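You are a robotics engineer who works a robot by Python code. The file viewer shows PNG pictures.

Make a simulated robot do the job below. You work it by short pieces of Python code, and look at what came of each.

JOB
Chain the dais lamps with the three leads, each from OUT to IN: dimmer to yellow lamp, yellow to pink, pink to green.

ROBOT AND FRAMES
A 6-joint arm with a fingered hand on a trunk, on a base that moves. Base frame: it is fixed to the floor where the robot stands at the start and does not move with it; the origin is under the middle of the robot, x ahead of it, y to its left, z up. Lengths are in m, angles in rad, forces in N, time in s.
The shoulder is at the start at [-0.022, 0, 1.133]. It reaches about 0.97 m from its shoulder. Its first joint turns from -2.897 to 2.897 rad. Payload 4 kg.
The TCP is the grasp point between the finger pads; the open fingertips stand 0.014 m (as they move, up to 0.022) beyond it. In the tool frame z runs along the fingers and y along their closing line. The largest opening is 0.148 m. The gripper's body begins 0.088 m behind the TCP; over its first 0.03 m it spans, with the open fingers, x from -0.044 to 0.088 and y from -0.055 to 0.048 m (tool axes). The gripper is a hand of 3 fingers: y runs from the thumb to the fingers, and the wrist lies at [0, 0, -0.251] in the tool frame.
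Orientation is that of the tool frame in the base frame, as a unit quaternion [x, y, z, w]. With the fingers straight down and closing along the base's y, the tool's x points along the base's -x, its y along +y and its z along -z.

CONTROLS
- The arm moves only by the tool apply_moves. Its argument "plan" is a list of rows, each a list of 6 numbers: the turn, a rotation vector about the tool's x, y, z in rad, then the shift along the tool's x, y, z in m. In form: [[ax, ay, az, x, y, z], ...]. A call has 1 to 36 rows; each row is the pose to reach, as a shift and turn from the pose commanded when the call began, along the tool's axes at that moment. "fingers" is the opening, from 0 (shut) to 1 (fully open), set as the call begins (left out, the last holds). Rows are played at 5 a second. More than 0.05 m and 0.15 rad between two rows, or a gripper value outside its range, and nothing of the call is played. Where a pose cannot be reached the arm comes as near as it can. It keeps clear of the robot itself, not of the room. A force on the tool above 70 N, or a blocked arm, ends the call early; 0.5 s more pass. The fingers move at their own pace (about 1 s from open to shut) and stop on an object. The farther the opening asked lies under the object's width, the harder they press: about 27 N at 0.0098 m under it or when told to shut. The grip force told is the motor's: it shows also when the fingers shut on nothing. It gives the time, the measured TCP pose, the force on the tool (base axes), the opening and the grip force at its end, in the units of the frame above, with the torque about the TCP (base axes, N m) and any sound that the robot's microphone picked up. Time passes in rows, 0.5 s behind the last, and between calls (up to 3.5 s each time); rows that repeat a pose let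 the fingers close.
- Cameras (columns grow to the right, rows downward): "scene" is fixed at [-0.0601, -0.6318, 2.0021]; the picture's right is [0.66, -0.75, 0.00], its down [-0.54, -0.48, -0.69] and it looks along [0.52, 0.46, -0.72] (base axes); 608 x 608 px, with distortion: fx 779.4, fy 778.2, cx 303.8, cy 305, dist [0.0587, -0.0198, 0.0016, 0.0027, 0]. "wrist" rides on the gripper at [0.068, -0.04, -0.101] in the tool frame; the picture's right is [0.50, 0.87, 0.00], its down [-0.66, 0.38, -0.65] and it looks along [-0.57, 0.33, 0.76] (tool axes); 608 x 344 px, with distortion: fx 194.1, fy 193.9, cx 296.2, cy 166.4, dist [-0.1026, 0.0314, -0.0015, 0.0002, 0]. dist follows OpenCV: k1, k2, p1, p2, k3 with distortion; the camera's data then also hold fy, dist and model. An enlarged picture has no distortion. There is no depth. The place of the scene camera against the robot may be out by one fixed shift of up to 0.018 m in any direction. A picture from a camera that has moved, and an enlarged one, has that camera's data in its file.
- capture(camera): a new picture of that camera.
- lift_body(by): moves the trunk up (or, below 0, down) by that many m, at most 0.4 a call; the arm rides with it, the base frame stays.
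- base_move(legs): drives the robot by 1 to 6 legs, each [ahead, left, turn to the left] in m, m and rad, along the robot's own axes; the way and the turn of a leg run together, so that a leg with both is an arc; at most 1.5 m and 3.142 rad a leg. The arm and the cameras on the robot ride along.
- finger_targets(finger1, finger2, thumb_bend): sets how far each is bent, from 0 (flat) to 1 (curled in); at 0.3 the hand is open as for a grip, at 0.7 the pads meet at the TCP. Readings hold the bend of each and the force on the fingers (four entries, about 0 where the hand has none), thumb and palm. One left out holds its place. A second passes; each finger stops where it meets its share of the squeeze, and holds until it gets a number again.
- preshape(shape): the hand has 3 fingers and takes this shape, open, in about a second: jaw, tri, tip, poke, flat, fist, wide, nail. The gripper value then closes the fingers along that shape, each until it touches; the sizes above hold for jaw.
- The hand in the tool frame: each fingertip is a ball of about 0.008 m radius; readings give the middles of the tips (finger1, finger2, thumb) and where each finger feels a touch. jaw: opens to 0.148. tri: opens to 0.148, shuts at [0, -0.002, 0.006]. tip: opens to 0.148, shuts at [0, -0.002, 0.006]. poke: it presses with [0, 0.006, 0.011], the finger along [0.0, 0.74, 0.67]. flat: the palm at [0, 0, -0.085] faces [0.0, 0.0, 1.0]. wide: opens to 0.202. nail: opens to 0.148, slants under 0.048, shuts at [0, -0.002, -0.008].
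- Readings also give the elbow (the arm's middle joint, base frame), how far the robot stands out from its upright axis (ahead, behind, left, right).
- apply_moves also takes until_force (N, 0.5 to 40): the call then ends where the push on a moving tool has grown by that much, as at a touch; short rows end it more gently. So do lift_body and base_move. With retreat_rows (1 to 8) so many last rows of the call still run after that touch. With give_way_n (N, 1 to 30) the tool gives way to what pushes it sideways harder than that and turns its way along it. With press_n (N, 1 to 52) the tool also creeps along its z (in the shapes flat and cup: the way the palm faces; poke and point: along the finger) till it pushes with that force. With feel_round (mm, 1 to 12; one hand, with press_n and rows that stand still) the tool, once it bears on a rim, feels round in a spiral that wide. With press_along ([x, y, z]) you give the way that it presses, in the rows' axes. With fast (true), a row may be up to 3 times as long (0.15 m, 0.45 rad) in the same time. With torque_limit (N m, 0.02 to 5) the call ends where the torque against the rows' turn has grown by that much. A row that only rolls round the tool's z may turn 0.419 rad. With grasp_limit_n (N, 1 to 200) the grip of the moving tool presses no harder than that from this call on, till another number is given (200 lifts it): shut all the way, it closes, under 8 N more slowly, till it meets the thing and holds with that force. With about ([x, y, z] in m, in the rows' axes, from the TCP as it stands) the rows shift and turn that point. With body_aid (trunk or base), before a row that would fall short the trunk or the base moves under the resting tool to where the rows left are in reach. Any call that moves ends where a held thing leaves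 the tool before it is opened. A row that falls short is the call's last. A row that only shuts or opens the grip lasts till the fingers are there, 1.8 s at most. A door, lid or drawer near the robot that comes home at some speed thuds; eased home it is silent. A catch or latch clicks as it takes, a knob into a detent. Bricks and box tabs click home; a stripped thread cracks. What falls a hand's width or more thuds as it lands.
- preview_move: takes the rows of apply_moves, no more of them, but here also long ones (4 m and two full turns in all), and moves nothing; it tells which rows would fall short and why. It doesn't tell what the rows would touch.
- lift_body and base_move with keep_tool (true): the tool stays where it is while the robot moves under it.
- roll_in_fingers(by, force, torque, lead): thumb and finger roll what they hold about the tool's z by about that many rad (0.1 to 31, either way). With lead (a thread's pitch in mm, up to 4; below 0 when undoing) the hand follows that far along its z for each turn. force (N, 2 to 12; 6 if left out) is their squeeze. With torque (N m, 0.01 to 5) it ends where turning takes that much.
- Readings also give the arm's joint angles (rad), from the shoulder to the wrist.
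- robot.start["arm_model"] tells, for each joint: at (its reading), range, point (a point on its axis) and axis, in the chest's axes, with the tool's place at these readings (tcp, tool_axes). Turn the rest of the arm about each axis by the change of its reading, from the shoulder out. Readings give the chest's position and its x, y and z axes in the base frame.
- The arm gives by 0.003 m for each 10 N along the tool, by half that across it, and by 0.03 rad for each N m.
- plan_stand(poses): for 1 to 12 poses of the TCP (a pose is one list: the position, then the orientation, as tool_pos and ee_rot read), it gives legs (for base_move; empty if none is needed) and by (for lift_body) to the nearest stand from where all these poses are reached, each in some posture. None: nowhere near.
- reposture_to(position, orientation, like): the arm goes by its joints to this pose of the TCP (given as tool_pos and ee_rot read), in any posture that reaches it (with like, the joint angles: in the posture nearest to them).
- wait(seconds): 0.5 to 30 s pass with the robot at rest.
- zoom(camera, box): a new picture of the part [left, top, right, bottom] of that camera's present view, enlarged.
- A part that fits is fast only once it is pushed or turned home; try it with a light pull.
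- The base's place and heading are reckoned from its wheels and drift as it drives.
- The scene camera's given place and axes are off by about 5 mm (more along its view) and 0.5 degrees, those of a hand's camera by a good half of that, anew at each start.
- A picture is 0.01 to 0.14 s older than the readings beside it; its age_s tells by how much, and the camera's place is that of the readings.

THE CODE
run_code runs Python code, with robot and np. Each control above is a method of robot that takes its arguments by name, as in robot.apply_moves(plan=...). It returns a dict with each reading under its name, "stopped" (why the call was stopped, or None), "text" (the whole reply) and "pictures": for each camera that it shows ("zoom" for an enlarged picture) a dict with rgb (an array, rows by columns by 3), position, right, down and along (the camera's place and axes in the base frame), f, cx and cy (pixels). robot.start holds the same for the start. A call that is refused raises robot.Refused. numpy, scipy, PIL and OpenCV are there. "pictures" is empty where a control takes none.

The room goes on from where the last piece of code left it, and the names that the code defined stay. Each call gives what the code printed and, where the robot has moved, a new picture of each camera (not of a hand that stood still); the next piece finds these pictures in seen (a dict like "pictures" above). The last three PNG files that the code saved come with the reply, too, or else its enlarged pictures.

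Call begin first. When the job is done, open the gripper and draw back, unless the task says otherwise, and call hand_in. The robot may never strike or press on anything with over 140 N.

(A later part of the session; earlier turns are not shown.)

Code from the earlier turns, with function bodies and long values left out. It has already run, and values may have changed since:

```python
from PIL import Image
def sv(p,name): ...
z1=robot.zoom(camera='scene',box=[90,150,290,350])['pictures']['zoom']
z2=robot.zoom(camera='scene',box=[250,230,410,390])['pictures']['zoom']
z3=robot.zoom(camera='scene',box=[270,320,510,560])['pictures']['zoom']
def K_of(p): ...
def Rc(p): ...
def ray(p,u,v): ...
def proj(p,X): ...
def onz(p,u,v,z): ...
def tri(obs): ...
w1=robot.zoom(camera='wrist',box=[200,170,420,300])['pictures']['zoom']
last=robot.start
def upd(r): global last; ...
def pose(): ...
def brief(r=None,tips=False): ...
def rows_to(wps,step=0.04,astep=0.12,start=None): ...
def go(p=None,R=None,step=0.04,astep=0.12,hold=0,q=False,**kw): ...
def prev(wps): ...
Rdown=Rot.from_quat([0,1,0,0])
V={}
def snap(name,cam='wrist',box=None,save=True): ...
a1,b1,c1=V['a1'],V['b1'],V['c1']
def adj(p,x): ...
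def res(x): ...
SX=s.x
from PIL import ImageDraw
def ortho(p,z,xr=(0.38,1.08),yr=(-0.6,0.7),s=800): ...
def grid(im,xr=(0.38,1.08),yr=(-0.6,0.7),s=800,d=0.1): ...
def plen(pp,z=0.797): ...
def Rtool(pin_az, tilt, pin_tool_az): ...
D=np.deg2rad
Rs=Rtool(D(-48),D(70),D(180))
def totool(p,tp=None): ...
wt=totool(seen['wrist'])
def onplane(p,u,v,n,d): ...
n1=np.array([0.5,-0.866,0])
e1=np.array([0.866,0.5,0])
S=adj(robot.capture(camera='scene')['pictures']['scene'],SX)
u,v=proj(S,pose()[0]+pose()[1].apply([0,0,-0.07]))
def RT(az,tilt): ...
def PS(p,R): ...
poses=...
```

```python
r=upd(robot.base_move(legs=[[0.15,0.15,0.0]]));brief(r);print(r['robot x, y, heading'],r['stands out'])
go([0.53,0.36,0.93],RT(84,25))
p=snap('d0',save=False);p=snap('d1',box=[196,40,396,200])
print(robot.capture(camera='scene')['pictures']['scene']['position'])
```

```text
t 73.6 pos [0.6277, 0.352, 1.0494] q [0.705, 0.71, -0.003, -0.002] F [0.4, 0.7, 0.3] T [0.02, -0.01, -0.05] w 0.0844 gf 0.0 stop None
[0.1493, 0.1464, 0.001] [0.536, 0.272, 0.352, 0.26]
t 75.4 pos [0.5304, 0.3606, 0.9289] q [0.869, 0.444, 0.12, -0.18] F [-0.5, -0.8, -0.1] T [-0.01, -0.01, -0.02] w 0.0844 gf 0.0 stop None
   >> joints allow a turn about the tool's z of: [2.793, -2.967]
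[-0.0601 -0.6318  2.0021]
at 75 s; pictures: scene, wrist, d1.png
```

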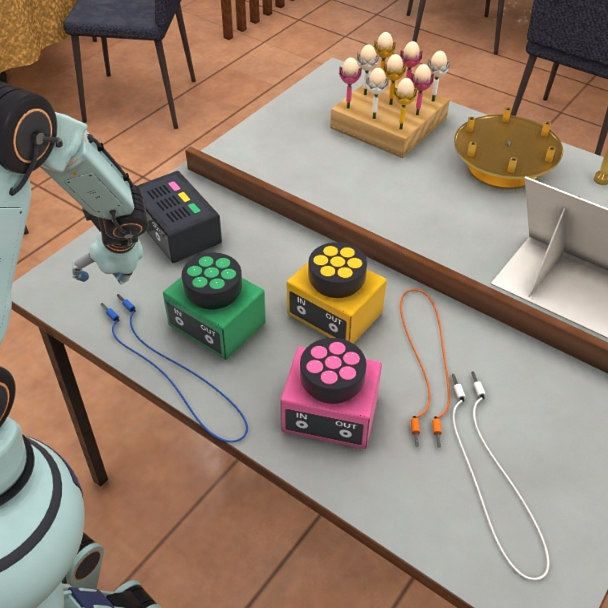

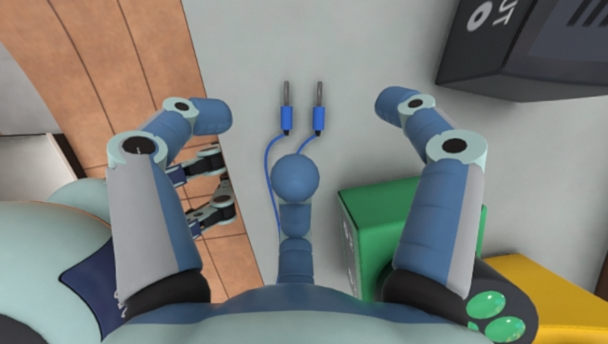

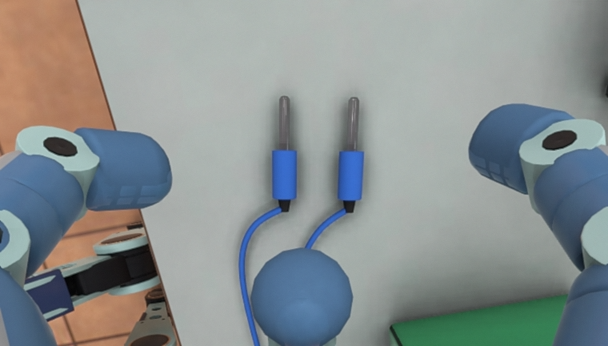

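```python
d1=V['d1']
for nm,pp in {'L':[(284,96),(284,151),(285,199),(285,211),(272.5,175),(296.5,175),(279,125),(289.5,125)],'R':[(354,96),(351,151),(349.5,200),(349,212),(338.5,175),(362.5,175)]}.items():
    X=np.array([onz(d1,u,v,0.803) for u,v in pp]);print(nm,X,np.linalg.norm(np.diff(X,axis=0),axis=1))
go([0.49,0.37,0.88],RT(84,25));snap('d2',box=[246,30,466,155])
go([0.53,0.32,0.88],RT(84,40));snap('d3',box=[186,30,406,155])
```

```text
L [[0.5267 0.4282 0.803 ]
 [0.5232 0.3976 0.803 ]
 [0.5205 0.3689 0.803 ]
 [0.5197 0.3615 0.803 ]
 [0.5145 0.3842 0.803 ]
 [0.5293 0.3827 0.803 ]
 [0.5219 0.4126 0.803 ]
 [0.5281 0.412  0.803 ]] [0.0308 0.0288 0.0075 0.0233 0.0148 0.0308 0.0063]
R [[0.5676 0.4241 0.803 ]
 [0.5637 0.3935 0.803 ]
 [0.5608 0.3643 0.803 ]
 [0.56   0.3568 0.803 ]
 [0.5551 0.3802 0.803 ]
 [0.5698 0.3787 0.803 ]] [0.0308 0.0294 0.0075 0.0239 0.0148]
t 76.3 pos [0.4891, 0.3693, 0.8794] q [0.87, 0.441, 0.119, -0.184] F [-0.1, -0.1, -0.2] T [0.02, -0.01, 0.02] w 0.0844 gf 0.0 stop None
   >> joints allow a turn about the tool's z of: [3.316, -2.618]
t 77.4 pos [0.5291, 0.3205, 0.8818] q [0.836, 0.43, 0.185, -0.287] F [0.1, -0.2, -0.3] T [0.0, -0.05, 0.0] w 0.0844 gf 0.1 stop None
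   >> joints allow a turn about the tool's z of: [3.665, -2.269]
at 77 s; pictures: scene, wrist, d2.png, d3.png
```

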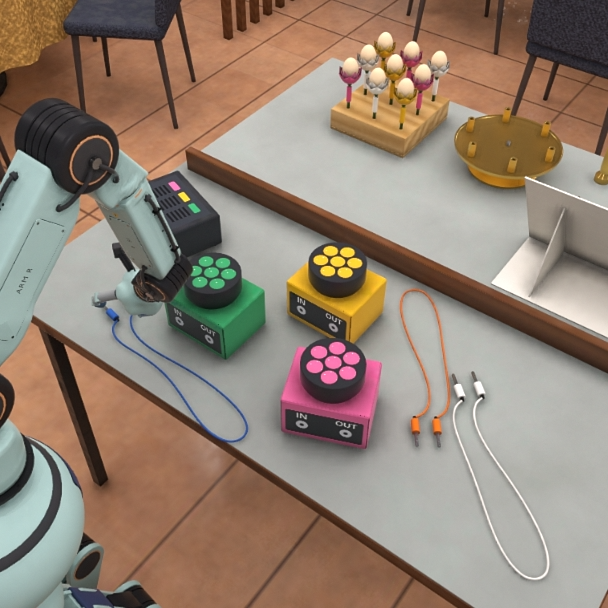

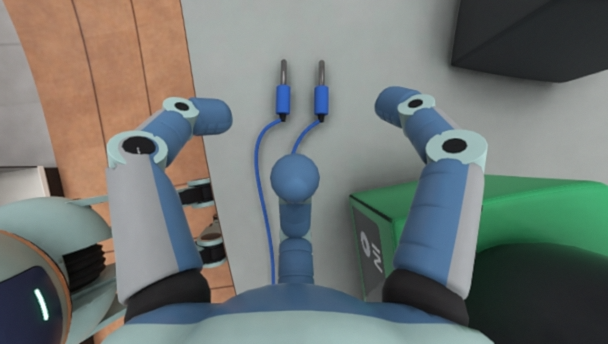

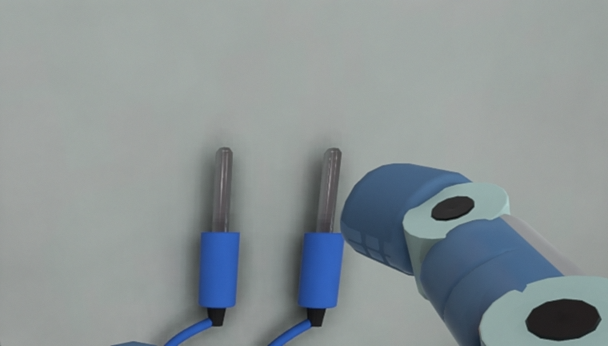

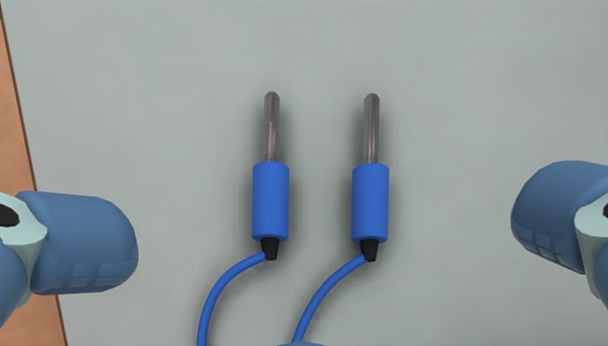

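```python
d2,d3=V['d2'],V['d3']
print('Ltip',tri([(d1,284,96),(d2,224,147),(d3,272,91)]))
print('Rtip',tri([(d1,354,96),(d2,333,148),(d3,372,93)]))
print('Lmid',tri([(d1,284.5,175),(d2,219,270),(d3,270.5,201)]))
print('Rmid',tri([(d1,350.5,175),(d2,321,271),(d3,370.5,203)]))
Z1,Z2,Z3=adj(z1,SX),adj(z2,SX),adj(z3,SX)
print('pink FLtop',tri([(Z3,28,206),(a1,439,172),(w1,335,164)]))
print('pink FRtop',tri([(Z3,258,249),(a1,311,167),(w1,193,162)]))
print('green FRtop',tri([(Z1,404,541),(b1,345,163),(w1,440,214)]))
print('yellow FRtop',tri([(Z2,386,325),(b1,172,203)]))
print('green lamp top',tri([(Z1,368,371),(b1,374,246),(w1,460,291)]))
print('pink lamp top',tri([(Z3,160,108),(a1,374,238)]))
print('yellow lamp top',tri([(Z2,333,120),(b1,206,272),(a1,364,312)]))
```

```text
Ltip (array([0.5259, 0.4275, 0.8108]), [0.0010794206181117534, 0.0010839581150499577, 0.0006185306312193508])
Rtip (array([0.5657, 0.4234, 0.8095]), [0.0010217472343040236, 0.0012335792684933945, 0.0007138903108326812])
Lmid (array([0.5212, 0.3842, 0.8113]), [0.0012040186463109107, 0.0010375579352300132, 0.0005928288490554004])
Rmid (array([0.5607, 0.3798, 0.81  ]), [0.0009701819903082463, 0.0012452824793880244, 0.000663400694197384])
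pink FLtop (array([ 0.54  , -0.0783,  0.8977]), [0.0006648205592843708, 0.0004519569144880694, 0.000543314593151279])
pink FRtop (array([ 0.618 , -0.2156,  0.8939]), [0.0037590377112852198, 0.0028279682894875842, 0.0025105689799218333])
green FRtop (array([0.5979, 0.1298, 0.884 ]), [0.0033976392732746412, 0.0020503076956583507, 0.004956334510504144])
yellow FRtop (array([ 0.7827, -0.0436,  0.8951]), [0.003234008694378081, 0.003234008694378096])
green lamp top (array([0.6542, 0.2061, 0.9477]), [0.002961552199748269, 0.0011793025342488165, 0.0026877867684472626])
pink lamp top (array([ 0.6333, -0.1166,  0.9508]), [0.0005566357879414441, 0.0005566357879412923])
yellow lamp top (array([0.8387, 0.0391, 0.9509]), [0.0026520003954344784, 0.0014118574627385977, 0.001340132330521092])
at 77 s; pictures: none, as the robot has not moved
```

```python
fb=onz(Z1,254,343,0.803);print('dim FR bottom',fb)
for z in (0.885,0.895):
    print(z,[onz(Z1,u,v,z) for u,v in[(119,117),(268,62),(393,200),(238,258)]])
for nm,Z,pp in [('green',Z1,[(222,432),(404,541),(528,427)]),('yellow',Z2,[(142,196),(386,325),(517,187)]),('pink',Z3,[(28,206),(258,249),(284,107),(70,70)])]:
    X=np.array([onz(Z,u,v,0.895) for u,v in pp]);d=np.diff(X,axis=0);print(nm,X[:,:2].tolist(),np.linalg.norm(d,axis=1),np.rad2deg(np.arctan2(d[:,1],d[:,0])))
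```

```text
dim FR bottom [0.7137 0.4071 0.803 ]
0.885 [array([0.7607, 0.5983, 0.885 ]), array([0.8839, 0.5666, 0.885 ]), array([0.8323, 0.3746, 0.885 ]), array([0.7126, 0.4101, 0.885 ])]
0.895 [array([0.7533, 0.5873, 0.895 ]), array([0.8755, 0.5558, 0.895 ]), array([0.8243, 0.3656, 0.895 ]), array([0.7057, 0.4008, 0.895 ])]
green [[0.5825076893250887, 0.2788501294202864], [0.5948842360574046, 0.12146385128544657], [0.7210680097102807, 0.13312581931186873]] [0.1579 0.1267] [-85.5036   5.2803]
yellow [[0.771556679119622, 0.11593159996579872], [0.7859102742106314, -0.04042587905100292], [0.9125147936817416, -0.028939325616897493]] [0.157  0.1271] [-84.755    5.1841]
pink [[0.541838207020448, -0.07743472162608889], [0.6201076656493597, -0.21862973181070683], [0.7319878909194796, -0.15546521110947392], [0.6541065012770916, -0.01658981411120175]] [0.1614 0.1285 0.1592] [-60.9988  29.4479 119.2837]
at 77 s; pictures: none, as the robot has not moved
```

```python
TZ=0.80
BOX={'green':dict(c=[0.5865,0.199],az=5.0,w=0.16,d=0.129,top=0.897,lamp=1),'yellow':dict(c=[0.775,0.036],az=5.2,w=0.16,d=0.129,top=0.897,lamp=1),
'pink':dict(c=[0.577,-0.148],az=29.2,w=0.162,d=0.129,top=0.897,lamp=1),'dimmer':dict(c=[0.7365,0.504],az=-14.3,w=0.197,d=0.129,top=0.887,lamp=0)}
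def er(az): return np.array([np.cos(D(az)),np.sin(D(az)),0])
FW=er(-30);SIDE=er(60);ZT=np.array([0,0,1.])
def hand_spheres(r_tip=0.02):
    S=[]
    for nm,az in(('f1',30),('th',270)):
        dr=r_tip-0.019
        ch=[(0.036,-0.09,0.012),(0.05+dr*0.35,-0.042,0.0115),(0.033+dr*0.8,-0.013,0.0095),(r_tip,0.006,0.0085)]
        for a,b in zip(ch,ch[1:]):
            for t in(0,.33,.66,1):
                r,z,q=np.array(a)*(1-t)+np.array(b)*t;S.append((nm,er(az)*r+ZT*z,q))
    for r,z,q in[(0.036,-0.09,0.012),(0.03,-0.06,0.012),(0.025,-0.04,0.012),(0,-0.03,0.011),(-0.02,-0.045,0.01)]: S.append(('f2',er(150)*r+ZT*z,q))
    S+=[('palm',ZT*-0.12,0.05),('palm',ZT*-0.16,0.04),('wrist',ZT*-0.2,0.045),('wrist',ZT*-0.25,0.055),('cam',np.array([0.073,-0.043,-0.108]),0.021)]
    return S
def clear(p,R,r_tip=0.02):
    out={}
    for nm,c,q in hand_spheres(r_tip):
        X=np.array(p)+R.apply(c)
        ds={'table':X[2]-TZ-q}
        for k,B in BOX.items():
            d=X[:2]-B['c'];a=d@er(B['az'])[:2];l=d@er(B['az']+90)[:2]
            v=np.array([abs(a-B['d']/2)-B['d']/2,abs(l)-B['w']/2,X[2]-B['top']]);dd=np.linalg.norm(np.maximum(v,0))+min(v.max(),0)-q
            if B['lamp']:
                v=np.array([np.hypot(a-B['d']/2,l)-0.055,X[2]-0.952]);dd=min(dd,np.linalg.norm(np.maximum(v,0))+min(v.max(),0)-q)
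            ds[k]=dd
        for k,dd in ds.items():
            if k not in out or dd<out[k][0]: out[k]=(round(float(dd),4),nm)
    return {k:v for k,v in out.items() if v[0]<0.04}
PINCH=FW*0.0095+ZT*0.0065
def tcp_for(X,R,off=None): return np.array(X)-R.apply(PINCH if off is None else off)
for tilt in (20,30,40):
    print('tilt',tilt)
    for nm,X,az in[('blueR',[0.560,0.376,0.808],84),('blueL',[0.52,0.38,0.808],84),('dim',np.array([0.7232,0.4641,0.841])-0.018*er(-14.3),-14.3),('yIN',np.array([0.771,0.075,0.841])-0.018*er(5),5),('yIN pre',np.array([0.771,0.075,0.841])-0.06*er(5),5),('yOUT',np.array([0.778,-0.005,0.841])-0.018*er(5),5),('yOUT pre',np.array([0.778,-0.005,0.841])-0.06*er(5),5)]:
        R=RT(az,tilt);print('  ',nm,clear(tcp_for(X,R),R))
```

```text
tilt 20
   blueR {'table': (0.0001, 'f1'), 'green': (0.0083, 'palm')}
   blueL {'table': (0.0001, 'f1'), 'green': (0.0359, 'palm')}
   dim {'table': (0.0331, 'f1'), 'dimmer': (0.0112, 'f1')}
   yIN {'table': (0.0331, 'f1'), 'green': (0.0159, 'th'), 'yellow': (0.0035, 'cam')}
   yIN pre {'table': (0.0331, 'f1'), 'green': (0.0045, 'th'), 'yellow': (0.0307, 'cam')}
   yOUT {'table': (0.0331, 'f1'), 'yellow': (0.0037, 'cam'), 'pink': (0.0242, 'f2')}
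   yOUT pre {'table': (0.0331, 'f1'), 'yellow': (0.031, 'cam'), 'pink': (-0.0051, 'f2')}
tilt 30
   blueR {'table': (0.0002, 'th'), 'green': (-0.0092, 'palm')}
   blueL {'table': (0.0002, 'th'), 'green': (0.0252, 'palm')}
   dim {'table': (0.0332, 'th'), 'dimmer': (0.0123, 'f1')}
   yIN {'table': (0.0332, 'th'), 'green': (0.0102, 'th'), 'yellow': (0.0097, 'th')}
   yIN pre {'table': (0.0332, 'th'), 'green': (0.0045, 'th')}
   yOUT {'table': (0.0332, 'th'), 'yellow': (0.01, 'th'), 'pink': (0.0084, 'f2')}
   yOUT pre {'table': (0.0332, 'th'), 'pink': (-0.012, 'f2')}
tilt 40
   blueR {'table': (0.0002, 'f1'), 'green': (-0.0197, 'palm')}
   blueL {'table': (0.0002, 'f1'), 'green': (0.0201, 'palm')}
   dim {'table': (0.0332, 'f1'), 'dimmer': (0.0125, 'th')}
   yIN {'table': (0.0332, 'f1'), 'green': (0.0059, 'th'), 'yellow': (0.0098, 'th'), 'pink': (0.0385, 'palm')}
   yIN pre {'table': (0.0332, 'f1'), 'green': (0.0045, 'th'), 'pink': (0.0382, 'palm')}
   yOUT {'table': (0.0332, 'f1'), 'yellow': (0.0101, 'th'), 'pink': (-0.0104, 'palm')}
   yOUT pre {'table': (0.0332, 'f1'), 'pink': (-0.0146, 'palm')}
at 77 s; pictures: none, as the robot has not moved
```

```python
def overlay(p,name,extra=(),scale=1):
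    I=Image.fromarray(np.asarray(p['rgb']).astype(np.uint8));I=I.resize((I.width*scale,I.height*scale),Image.LANCZOS);Dr=ImageDraw.Draw(I)
    def ok(X):
        c=Rc(p)@(np.array(X)-p['position']);return c[2]>0.01 and np.hypot(c[0],c[1])/c[2]<1.9
    for k,B in BOX.items():
        c=np.r_[B['c'],0];a=er(B['az']);l=er(B['az']+90)
        cs=[c+l*B['w']/2,c-l*B['w']/2,c-l*B['w']/2+a*B['d'],c+l*B['w']/2+a*B['d']]
        segs=[(cs[i]+ZT*B['top'],cs[(i+1)%4]+ZT*B['top']) for i in range(4)]+[(q+ZT*TZ,q+ZT*B['top']) for q in cs[:2]]
        for A,Bb in segs:
            for t in np.linspace(0,1,25):
                X=A+(Bb-A)*t
                if ok(X):
                    u,v=(proj(p,X)+.5)*scale;Dr.ellipse([u-1,v-1,u+1,v+1],fill=(255,0,0))
    for X in extra:
        if ok(X):
            u,v=(proj(p,X)+.5)*scale;Dr.line([u-5,v,u+5,v],fill=(255,0,255));Dr.line([u,v-5,u,v+5],fill=(255,0,255))
    I.save(name)
R=RT(83.7,20)
GR=np.array([0.5607,0.3798,0.808])-0.004*er(83.7)
go(tcp_for(GR+[0,0,0.06],R),R,hold=2,q=True)
r=upd(robot.finger_targets(finger1=0.615,thumb_bend=0.615));r=upd(robot.wait(seconds=1));brief(r,True)
p=snap('e0',save=False);overlay(p,'e0.png',[GR],2)
p=snap('e1',box=[226,60,366,180])
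```

```text
t 80.9 pos [0.5591, 0.365, 0.8715] q [0.88, 0.443, 0.091, -0.146] F [-0.9, -1.2, -0.3] T [0.02, 0.02, 0.01] w 0.0219 gf 0.1 stop None
   bend [0.61, 1.0, 0.62] tips [[0.0224, 0.0132, 0.0065], [0.0177, -0.0108, -0.0457], [0.0004, -0.0163, -0.0014]] ff [0.1, 0.0, 0.0, 0.0, 0.0, 0.0]
   >> mean force: [-0.03, 0.06, 0.05]
at 81 s; pictures: scene, wrist, e0.png, e1.png
```

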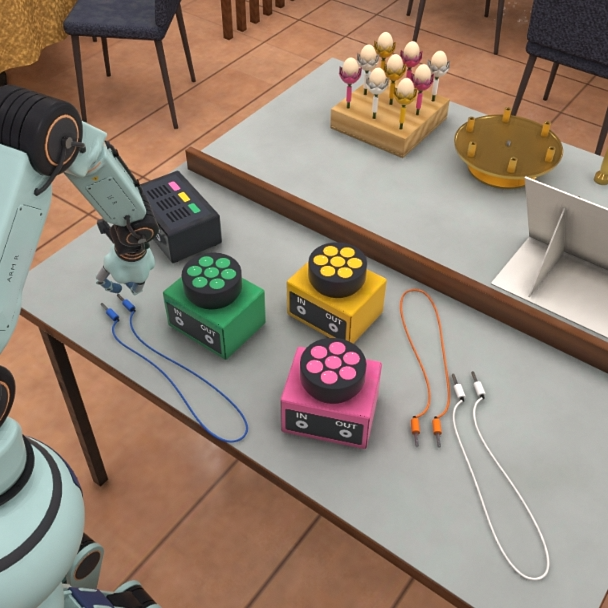

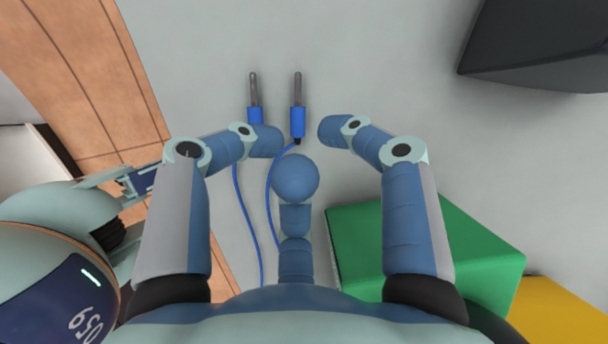

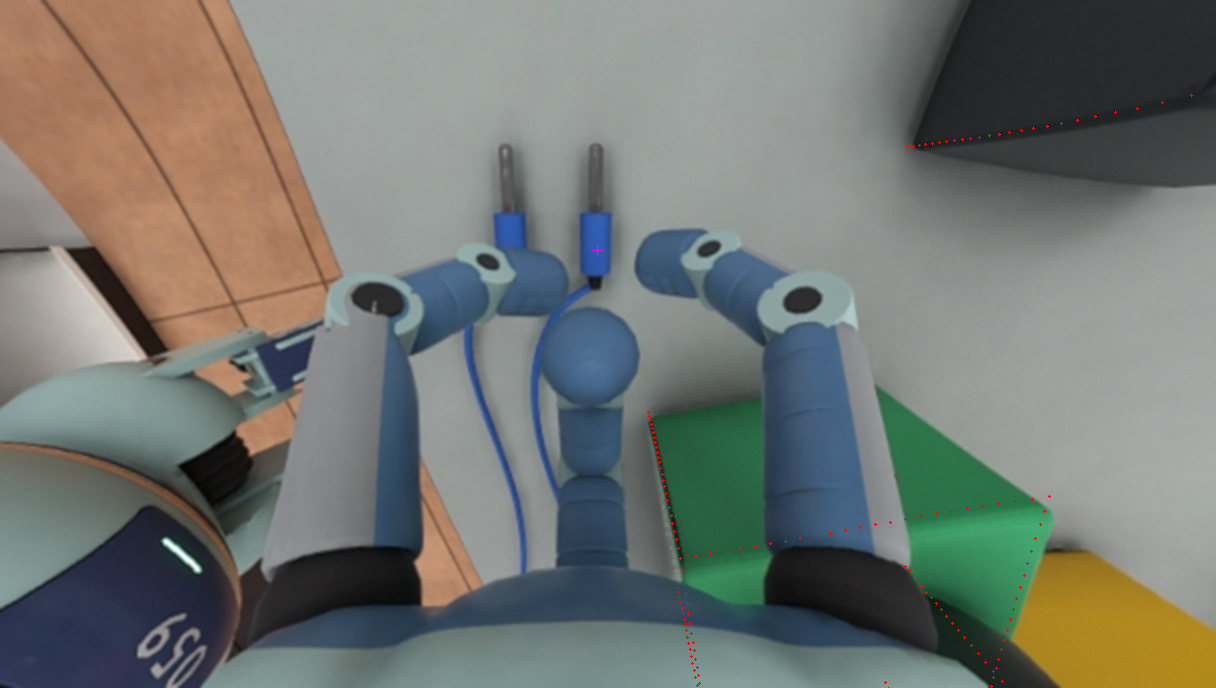

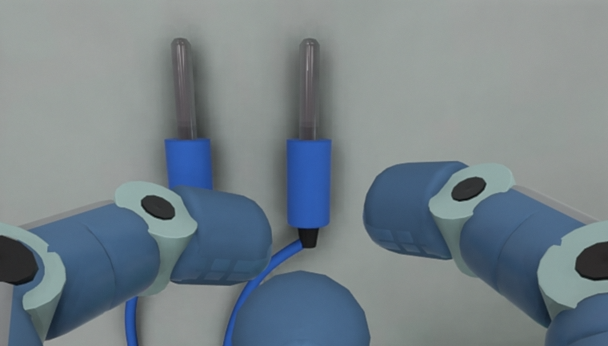

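```python
def rz(t): return [(round(float(np.hypot(a[0],a[1])*np.sign(np.dot(a,er(az)))),4),a[2]) for a,az in zip(t,(30,150,270))]
for b in [0.3,0.4,0.5,0.55,0.58,0.6,0.62,0.65,0.6,0.55]:
    robot.finger_targets(thumb_bend=b);r=upd(robot.wait(seconds=0.5));print(b,r['bend'],rz(r['fingertips']))
for b in [0.55,0.6,0.65]:
    robot.finger_targets(finger1=b,thumb_bend=b);r=upd(robot.wait(seconds=0.5));print('both',b,r['bend'],rz(r['fingertips']))
```

```text
0.3 [0.61, 1.0, 0.18] [(0.026, 0.0065), (-0.0207, -0.0457), (0.0819, 0.0061)]
0.4 [0.61, 1.0, 0.18] [(0.026, 0.0065), (-0.0207, -0.0457), (0.0827, 0.004)]
0.5 [0.61, 1.0, 0.27] [(0.026, 0.0065), (-0.0207, -0.0457), (0.0677, 0.009)]
0.55 [0.61, 1.0, 0.31] [(0.026, 0.0065), (-0.0207, -0.0457), (0.0525, 0.0108)]
0.58 [0.61, 1.0, 0.37] [(0.026, 0.0065), (-0.0207, -0.0457), (0.0321, 0.0059)]
0.6 [0.61, 1.0, 0.61] [(0.026, 0.0065), (-0.0207, -0.0457), (0.0185, -0.0013)]
0.62 [0.61, 1.0, 0.63] [(0.026, 0.0065), (-0.0207, -0.0457), (0.0153, -0.0007)]
0.65 [0.61, 1.0, 0.66] [(0.026, 0.0065), (-0.0207, -0.0457), (0.0096, -0.0012)]
0.6 [0.61, 1.0, 0.61] [(0.026, 0.0065), (-0.0207, -0.0457), (0.0191, 0.0005)]
0.55 [0.61, 1.0, 0.57] [(0.026, 0.0065), (-0.0207, -0.0457), (0.0269, 0.0)]
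both 0.55 [0.55, 1.0, 0.57] [(0.0354, 0.0061), (-0.0207, -0.0457), (0.0263, -0.0015)]
both 0.6 [0.6, 1.0, 0.61] [(0.0274, 0.0055), (-0.0207, -0.0457), (0.017, -0.0005)]
both 0.65 [0.65, 1.0, 0.66] [(0.0172, 0.0059), (-0.0207, -0.0457), (0.0108, -0.0017)]
at 101 s; pictures: scene, wrist
```

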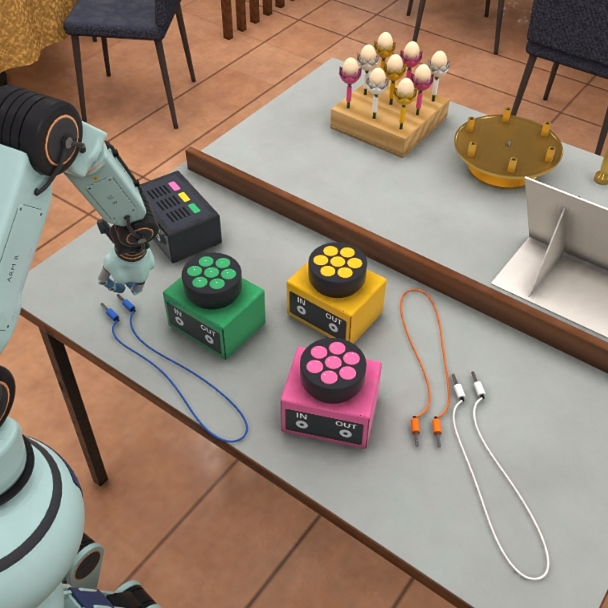

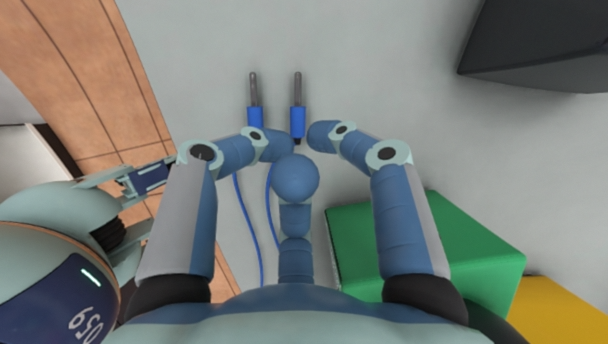

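```python
def tipsr(tag=''):
    r=upd(robot.wait(seconds=0.6));print(tag,r['bend'],rz(r['fingertips']),r['finger forces'],'w',r['width'],'gf',r['finger_force'])
go(pose()[0]+[0,0,0.04],q=True)
robot.finger_targets(finger1=0.45,thumb_bend=0.45);robot.finger_targets(finger2=0.45)
upd(robot.apply_moves(plan=[[0]*6]*5,fingers=0.5));tipsr('g.5')
upd(robot.apply_moves(plan=[[0]*6]*5,fingers=0.22));tipsr('g.22')
robot.finger_targets(finger2=1.0);tipsr('curl')
for b in [0.63,0.65,0.67,0.62,0.6]:
    robot.finger_targets(finger1=b,thumb_bend=b);tipsr(b)
```

```text
g.5 [0.5, 0.5, 0.5] [(0.046, 0.0061), (0.046, 0.0061), (0.0448, 0.0066)] [0.0, 0.0, 0.1, 0.1, 0.0, 0.0] w 0.0747 gf 0.0
g.22 [0.62, 0.62, 0.61] [(0.0242, 0.0051), (0.0243, 0.0062), (0.0239, 0.0066)] [0.0, 0.0, 0.0, 0.0, 0.1, 0.0] w 0.0334 gf 0.0
curl [0.62, 0.98, 0.36] [(0.0242, 0.0051), (-0.022, -0.0414), (0.0239, 0.0066)] [0.1, 0.0, 0.0, 0.0, 0.0, 0.0] w 0.0265 gf 0.1
0.63 [0.63, 1.0, 0.64] [(0.0206, 0.0061), (-0.021, -0.046), (0.0136, -0.0007)] [0.0, 0.0, 0.1, 0.1, 0.0, 0.0] w 0.016 gf 0.1
0.65 [0.65, 1.0, 0.66] [(0.018, 0.0055), (-0.021, -0.046), (0.0105, -0.001)] [0.1, 0.1, 0.0, 0.0, 0.0, 0.0] w 0.0108 gf 0.2
0.67 [0.67, 1.0, 0.69] [(0.0134, 0.0063), (-0.021, -0.046), (0.007, 0.0001)] [0.0, 0.0, 0.0, 0.0, 0.0, 0.0] w 0.0039 gf 0.0
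0.62 [0.62, 1.0, 0.63] [(0.0239, 0.0059), (-0.021, -0.046), (0.015, -0.001)] [0.0, 0.1, 0.1, 0.0, 0.0, 0.1] w 0.0189 gf 0.1
0.6 [0.6, 1.0, 0.61] [(0.026, 0.006), (-0.021, -0.046), (0.0189, -0.0013)] [0.0, 0.0, 0.0, 0.0, 0.0, 0.1] w 0.0249 gf 0.0
at 118 s; pictures: scene, wrist
```

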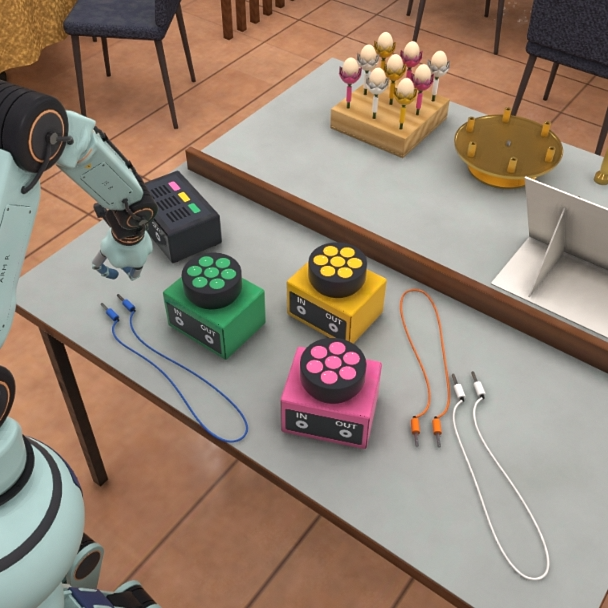

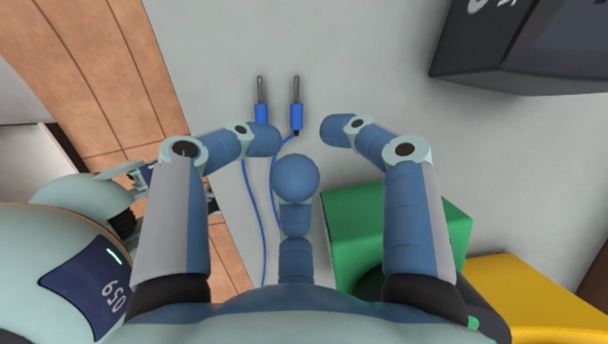

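```python
robot.finger_targets(finger1=0.3);tipsr('f1 open')
for b in [0.6,0.64,0.66,0.68]:
    robot.finger_targets(thumb_bend=b);tipsr(b)
robot.finger_targets(finger1=0.58);tipsr('f1 .58')
```

```text
f1 open [0.3, 1.0, 0.62] [(0.0818, 0.0064), (-0.021, -0.046), (0.0166, -0.0028)] [0.0, 0.0, 0.0, 0.1, 0.0, 0.1] w 0.0777 gf 0.1
0.6 [0.3, 1.0, 0.62] [(0.0818, 0.0064), (-0.021, -0.046), (0.0166, -0.0046)] [0.0, 0.0, 0.0, 0.0, 0.1, 0.0] w 0.0773 gf 0.1
0.64 [0.3, 1.0, 0.66] [(0.0818, 0.0064), (-0.021, -0.046), (0.0101, -0.0041)] [0.0, 0.0, 0.0, 0.1, 0.0, 0.0] w 0.073 gf 0.0
0.66 [0.3, 1.0, 0.68] [(0.0818, 0.0064), (-0.021, -0.046), (0.0072, -0.0033)] [0.0, 0.0, 0.0, 0.0, 0.1, 0.0] w 0.0713 gf 0.1
0.68 [0.3, 1.0, 0.69] [(0.0818, 0.0064), (-0.021, -0.046), (0.0051, -0.0009)] [0.1, 0.1, 0.1, 0.0, 0.1, 0.0] w 0.07 gf 0.1
f1 .58 [0.57, 1.0, 0.69] [(0.0321, 0.0059), (-0.021, -0.046), (0.0049, -0.0009)] [0.0, 0.0, 0.0, 0.0, 0.1, 0.0] w 0.0207 gf 0.2
at 128 s; pictures: scene, wrist
```

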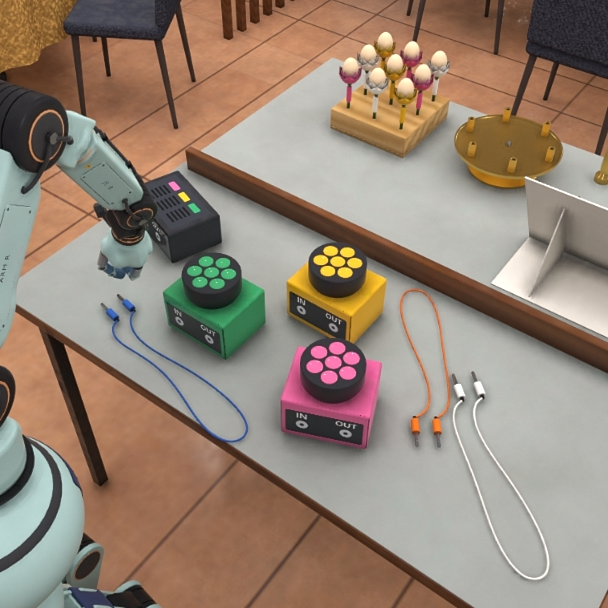

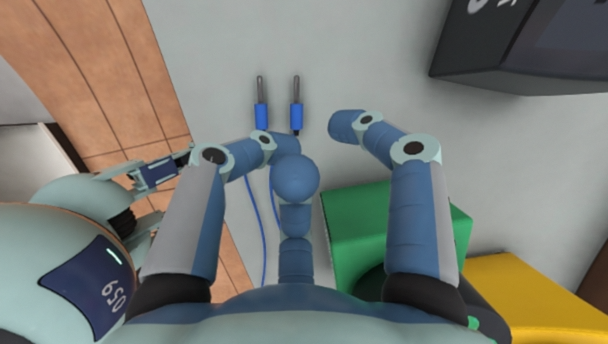

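```python
def set_pinch(g=0.12,f1=0.57):
    robot.finger_targets(finger1=0.45,thumb_bend=0.45);robot.finger_targets(finger2=0.45)
    upd(robot.apply_moves(plan=[[0]*6]*4,fingers=0.5))
    upd(robot.apply_moves(plan=[[0]*6]*5,fingers=g));tipsr('g')
    robot.finger_targets(finger1=0.5)
    robot.finger_targets(finger2=1.0);tipsr('curl')
    robot.finger_targets(finger1=f1);tipsr('f1')
set_pinch()
for b in [0.62,0.65,0.58]:
    robot.finger_targets(finger1=b);tipsr(b)
```

```text
g [0.65, 0.65, 0.65] [(0.016, 0.0052), (0.0165, 0.0066), (0.0167, 0.006)] [0.0, 0.0, 0.0, 0.1, 0.0, 0.1] w 0.018 gf 0.1
curl [0.5, 0.97, 0.36] [(0.0452, 0.0058), (-0.0217, -0.0394), (0.0167, 0.006)] [0.0, 0.0, 0.0, 0.0, 0.0, 0.0] w 0.0402 gf 0.0
f1 [0.55, 1.0, 0.35] [(0.0352, 0.0062), (-0.0203, -0.0448), (0.0167, 0.006)] [0.0, 0.0, 0.1, 0.0, 0.0, 0.0] w 0.0307 gf 0.1
0.62 [0.62, 1.0, 0.35] [(0.023, 0.006), (-0.0203, -0.0448), (0.0167, 0.006)] [0.1, 0.1, 0.1, 0.0, 0.0, 0.0] w 0.02 gf 0.1
0.65 [0.65, 1.0, 0.35] [(0.0178, 0.0056), (-0.0203, -0.0448), (0.0167, 0.006)] [0.1, 0.0, 0.0, 0.0, 0.1, 0.1] w 0.0148 gf 0.1
0.58 [0.57, 1.0, 0.35] [(0.0316, 0.0057), (-0.0203, -0.0448), (0.0167, 0.006)] [0.0, 0.1, 0.0, 0.1, 0.0, 0.0] w 0.0277 gf 0.1
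at 144 s; pictures: scene, wrist
```

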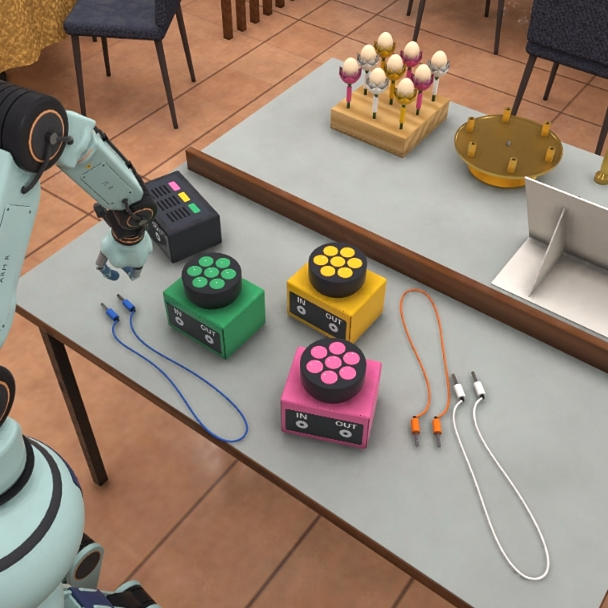

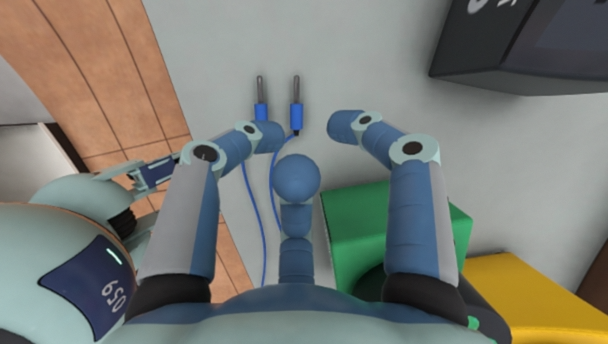

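```python
robot.finger_targets(finger1=0.595);tipsr()
R=RT(83.7,20);rightv=-er(83.7+90)
go(tcp_for(GR+[0,0,0.022]-rightv*0.004,R),R,step=0.02,hold=3)
print(clear(*pose(),0.025))
p=snap('e1',box=[226,50,366,170])
```

```text
[0.59, 1.0, 0.35] [(0.0276, 0.0059), (-0.0203, -0.0448), (0.0167, 0.006)] [0.0, 0.0, 0.0, 0.0, 0.0, 0.0] w 0.0242 gf 0.2
t 147.1 pos [0.5559, 0.3626, 0.8325] q [0.879, 0.444, 0.095, -0.144] F [0.1, 0.9, -0.3] T [-0.03, -0.02, -0.01] w 0.0242 gf 0.0 stop None
   >> mean force: [0.14, 0.03, -0.32]
   >> joints allow a turn about the tool's z of: [2.967, -2.967]
{'table': (0.0226, 'th'), 'green': (0.0209, 'palm')}
at 147 s; pictures: scene, wrist, e1.png
```

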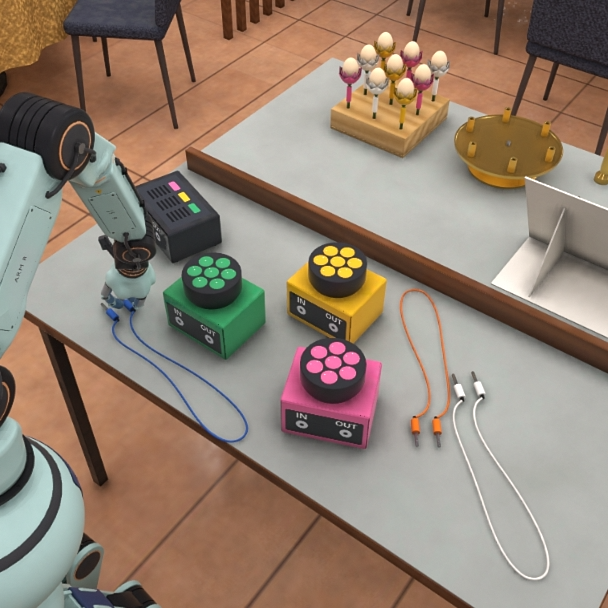

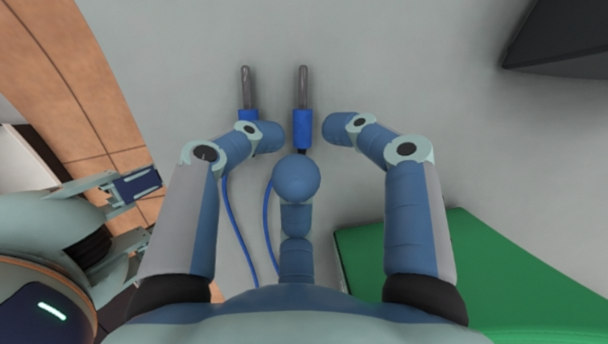

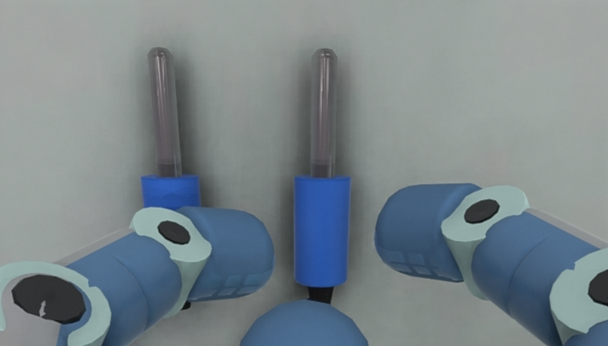

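```python
def pinchpt():
    t,R=pose();f=np.array(last['fingertips']);return t+R.apply((f[0]+f[2])/2)
def tipsw():
    t,R=pose();return t+R.apply(np.array(last['fingertips']))
r=go(pose()[0]+[0,0,-0.032],R,step=0.002,until_force=2.5);brief(r,True);print(tipsw())
r=upd(robot.wait(seconds=0.6));brief(r,True);print(tipsw())
p=snap('e2',box=[226,50,366,170])
```

```text
t 150.2 pos [0.5562, 0.3659, 0.8127] q [0.879, 0.444, 0.097, -0.143] F [-0.3, 0.7, -0.1] T [0.02, 0.02, -0.01] w 0.0241 gf 0.2 stop stopped in row 13: the force on the tool changed by as much as was asked; the commanded pose now lies on the row's line, as far along as the tool got
   >> touch: [-, -, [-0.0042, -0.0152, 0.0152]]
   >> joints allow a turn about the tool's z of: [3.142, -2.967]
   >> stopped in row 13: the force on the tool changed by as much as was asked; the commanded pose now lies on the row's line, as far along as the tool got
t 150.2 pos [0.5562, 0.3659, 0.8127] q [0.879, 0.444, 0.097, -0.143] F [-0.3, 0.7, -0.1] T [0.02, 0.02, -0.01] w 0.0241 gf 0.2 stop stopped in row 13: the force on the tool changed by as much as was asked; the commanded pose now lies on the row's line, as far along as the tool got
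   bend [0.59, 1.0, 0.35] tips [[0.0243, 0.0131, 0.0059], [0.0175, -0.0102, -0.0448], [0.0004, -0.0167, 0.006]] ff [0.0, 0.0, 0.1, 0.1, 0.9, 0.0]
   >> touch: [-, -, [-0.0042, -0.0152, 0.0152]]
   >> joints allow a turn about the tool's z of: [3.142, -2.967]
   >> stopped in row 13: the force on the tool changed by as much as was asked; the commanded pose now lies on the row's line, as far along as the tool got
[[0.5813 0.3788 0.8122]
 [0.5563 0.3697 0.8617]
 [0.5432 0.3777 0.8099]]
t 150.8 pos [0.5562, 0.3659, 0.8128] q [0.879, 0.444, 0.097, -0.143] F [0.3, -0.2, 0.6] T [-0.01, 0.01, 0.0] w 0.0241 gf 0.3 stop None
   bend [0.59, 1.0, 0.35] tips [[0.0243, 0.0131, 0.0059], [0.0175, -0.0102, -0.0448], [0.0004, -0.0167, 0.006]] ff [0.0, 0.0, 0.0, 0.0, 0.6, 0.0]
   >> mean force: [0.58, 0.3, 0.72]
   >> touch: [-, -, [-0.0051, -0.0147, 0.0148]]
[[0.5813 0.3788 0.8123]
 [0.5563 0.3697 0.8618]
 [0.5432 0.3777 0.81  ]]
at 151 s; pictures: scene, wrist, e2.png
```

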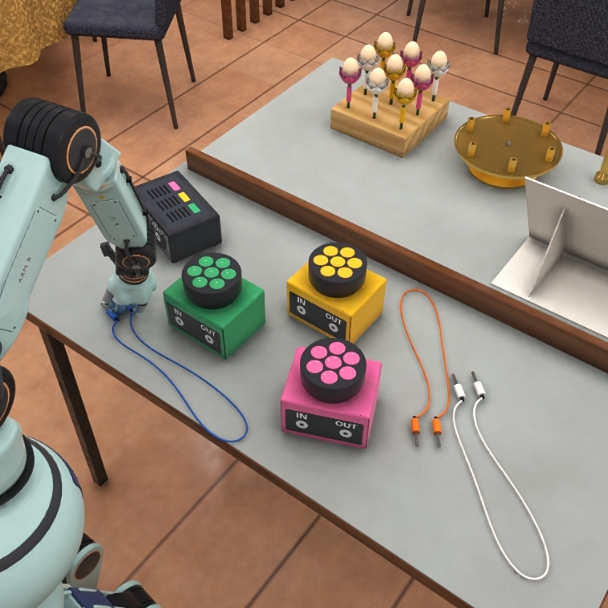

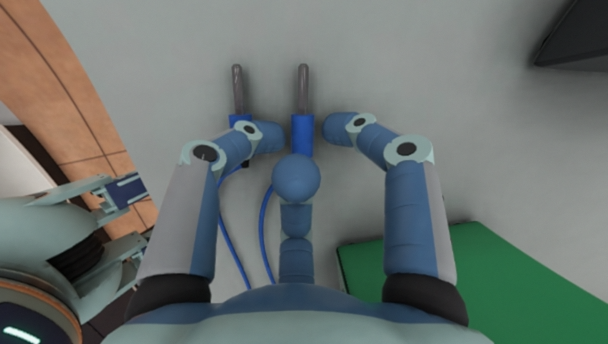

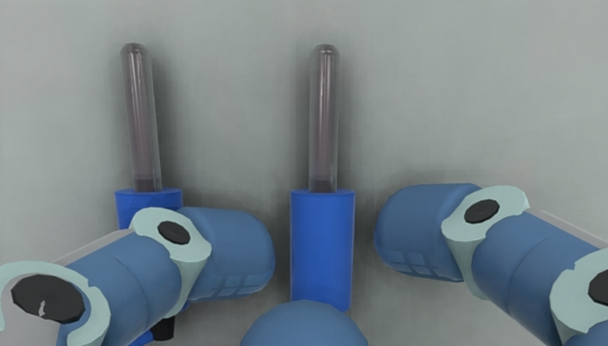

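```python
def rel(d,n=None,rv=None,hold=0,q=False,**kw):
    t,R=pose();d=np.array(d,float);n=n or max(1,int(np.ceil(np.linalg.norm(d)/0.01)))
    dl=R.inv().apply(d);rl=np.zeros(3) if rv is None else R.inv().apply(rv)
    rows=[[float(x) for x in np.r_[rl*i/n,dl*i/n]] for i in range(1,n+1)];rows+= [rows[-1]]*hold
    r=upd(robot.apply_moves(plan=rows,**kw))
    if not q or r['stopped']: brief(r)
    return r
def brief(r=None,tips=False):
    r=r or last
    print('t',r['time'],'pos',r['tool_pos'],'F',r['force'],'T',r['ft_torque'],'w',r['width'],'gf',r['finger_force'])
    if tips: print('   bend',r['bend'],'tips',rz(r['fingertips']),'ff',r['finger forces'])
    known=('time','tool_pos','ee_rot','force','ft_torque','width','finger_force','shape','bend','finger forces','fingertips','joint angles','elbow','trunk travel','robot x','stands out','chest','joints allow')
    for l in r['text'].split('\n'):
        if l.strip() and not l.startswith(known): print('   >>',l)
rel(rightv*0.003-er(83.7)*0.003+ZT*0.0005,n=2,hold=2)
snap('e3',box=[226,50,366,170])
r=upd(robot.finger_targets(finger1=0.70));brief(r,True)
r=upd(robot.wait(seconds=1));brief(r,True)
snap('e4',box=[226,50,366,170]);
```

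```text
t 151.6 pos [0.5575, 0.362, 0.8119] F [0.7, 0.6, 0.0] T [-0.01, 0.0, 0.03] w 0.0243 gf 0.1
   >> mean force: [0.49, -0.29, -0.23]
t 152.9 pos [0.5591, 0.3618, 0.8159] F [2.6, 1.3, 7.1] T [0.06, -0.11, 0.01] w 0.0124 gf 4.0
   bend [0.65, 1.0, 0.35] tips [(0.0142, 0.0091), (-0.0203, -0.0448), (0.0167, 0.006)] ff [7.3, 0.1, 0.0, 0.0, 1.0, 0.0]
   >> mean force: [1.47, 0.32, 4.41]
   >> touch: [[0.0106, 0.0097, 0.018], -, [0.002, -0.0108, 0.0084]]
t 153.9 pos [0.559, 0.3616, 0.8163] F [1.4, 1.1, 6.8] T [0.09, -0.13, -0.02] w 0.0123 gf 4.5
   bend [0.65, 1.0, 0.35] tips [(0.0143, 0.0098), (-0.0203, -0.0448), (0.0167, 0.006)] ff [7.8, 0.1, 0.0, 0.1, 1.2, 0.0]
   >> mean force: [2.17, 0.48, 7.59]
   >> touch: [[0.0109, 0.0088, 0.0178], -, [0.0016, -0.0108, 0.0084]]
at 154 s; pictures: scene, wrist, e3.png, e4.png
```

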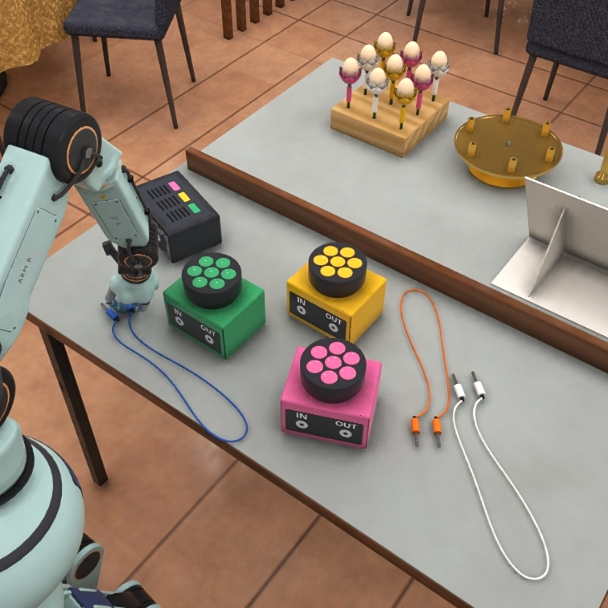

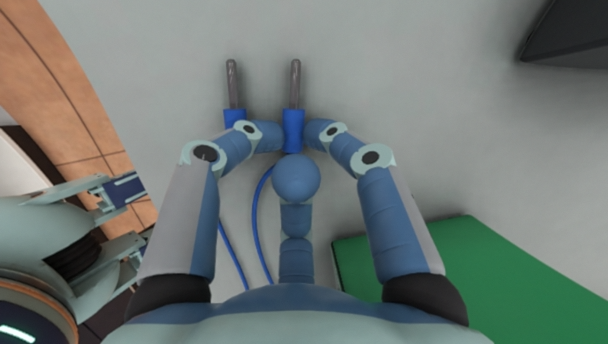

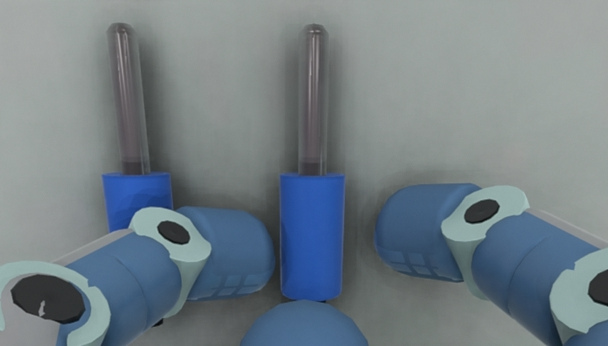

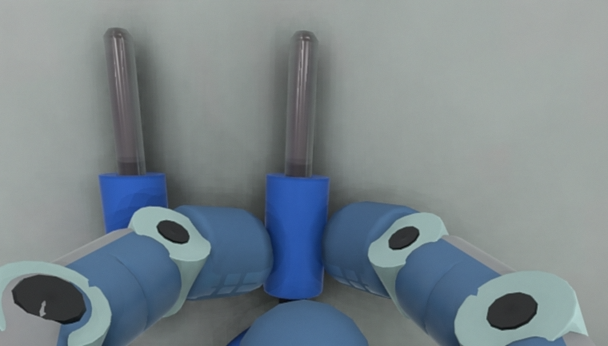

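```python
r=upd(robot.finger_targets(finger1=0.62));r=upd(robot.wait(seconds=0.6));brief(r,True);print(tipsw())
rel(ZT*0.0012,n=1,hold=2);print(tipsw())
for b in (0.635,0.65,0.665,0.68,0.70):
    r=upd(robot.finger_targets(finger1=b));print(b);brief(r,True)
snap('e4',box=[226,50,366,170]);
```

```text
t 155.9 pos [0.5586, 0.3625, 0.815] F [-1.1, -0.6, 2.9] T [0.04, -0.05, 0.01] w 0.0178 gf 1.2
   bend [0.62, 1.0, 0.35] tips [(0.0207, 0.0091), (-0.0203, -0.0448), (0.0176, 0.007)] ff [3.0, 0.1, 0.0, 0.1, 0.0, 0.0]
   >> mean force: [0.89, 0.68, 6.26]
   >> touch: [[0.0149, 0.0137, 0.018], -, -]
[[0.5778 0.3734 0.8102]
 [0.5586 0.3662 0.864 ]
 [0.5448 0.3749 0.8114]]
t 156.9 pos [0.5577, 0.3618, 0.8161] F [-0.5, 0.0, 1.6] T [0.0, 0.0, -0.03] w 0.0129 gf 1.7
   >> mean force: [1.51, -0.03, 4.84]
   >> touch: [[0.0119, 0.0064, 0.0163], -, [0.0016, -0.0117, 0.009]]
[[0.5708 0.3737 0.8114]
 [0.5577 0.3656 0.8651]
 [0.5439 0.3742 0.8125]]
0.635
t 157.9 pos [0.5584, 0.362, 0.8136] F [-0.4, -0.5, 0.1] T [-0.04, 0.0, -0.02] w 0.0193 gf 0.0
   bend [0.63, 1.0, 0.35] tips [(0.0208, 0.0058), (-0.0203, -0.0448), (0.0176, 0.007)] ff [0.0, 0.1, 0.0, 0.0, 0.1, 0.0]
   >> mean force: [-0.12, 0.05, -0.03]
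0.65
t 158.8 pos [0.5584, 0.362, 0.8136] F [0.1, 0.9, -0.3] T [-0.02, -0.01, -0.02] w 0.0152 gf 0.1
   bend [0.65, 1.0, 0.35] tips [(0.0182, 0.0062), (-0.0203, -0.0448), (0.0176, 0.007)] ff [0.0, 0.0, 0.0, 0.0, 0.0, 0.0]
   >> mean force: [0.09, -0.06, 0.01]
0.665
t 159.7 pos [0.5584, 0.362, 0.8136] F [0.5, -0.5, 1.1] T [-0.01, 0.03, -0.02] w 0.0146 gf 0.1
   bend [0.66, 1.0, 0.35] tips [(0.0164, 0.006), (-0.0203, -0.0448), (0.0176, 0.007)] ff [0.1, 0.0, 0.1, 0.1, 0.2, 0.0]
   >> mean force: [0.27, -0.2, 0.33]
0.68
t 160.9 pos [0.5581, 0.3619, 0.8136] F [-0.5, 0.7, 0.0] T [0.0, -0.01, -0.03] w 0.0119 gf 2.0
   bend [0.7, 1.0, 0.35] tips [(0.0097, 0.0046), (-0.0203, -0.0448), (0.0201, 0.007)] ff [2.0, 0.0, 0.0, 0.0, 2.2, 0.0]
   >> mean force: [0.47, 0.02, 1.0]
   >> touch: [[0.006, -0.001, 0.007], -, [0.0005, -0.0134, 0.0091]]
0.7
t 161.8 pos [0.5587, 0.3629, 0.815] F [1.9, 0.8, 3.3] T [0.03, -0.04, -0.03] w 0.0109 gf 5.4
   bend [0.7, 1.0, 0.34] tips [(0.0073, 0.0072), (-0.0203, -0.0448), (0.021, 0.0077)] ff [6.5, 0.1, 0.0, 0.0, 4.0, 0.0]
   >> mean force: [0.99, 0.0, 2.72]
   >> touch: [[0.0048, 0.0004, 0.0107], -, [0.0011, -0.0143, 0.0088]]
at 162 s; pictures: scene, wrist, e4.png
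```

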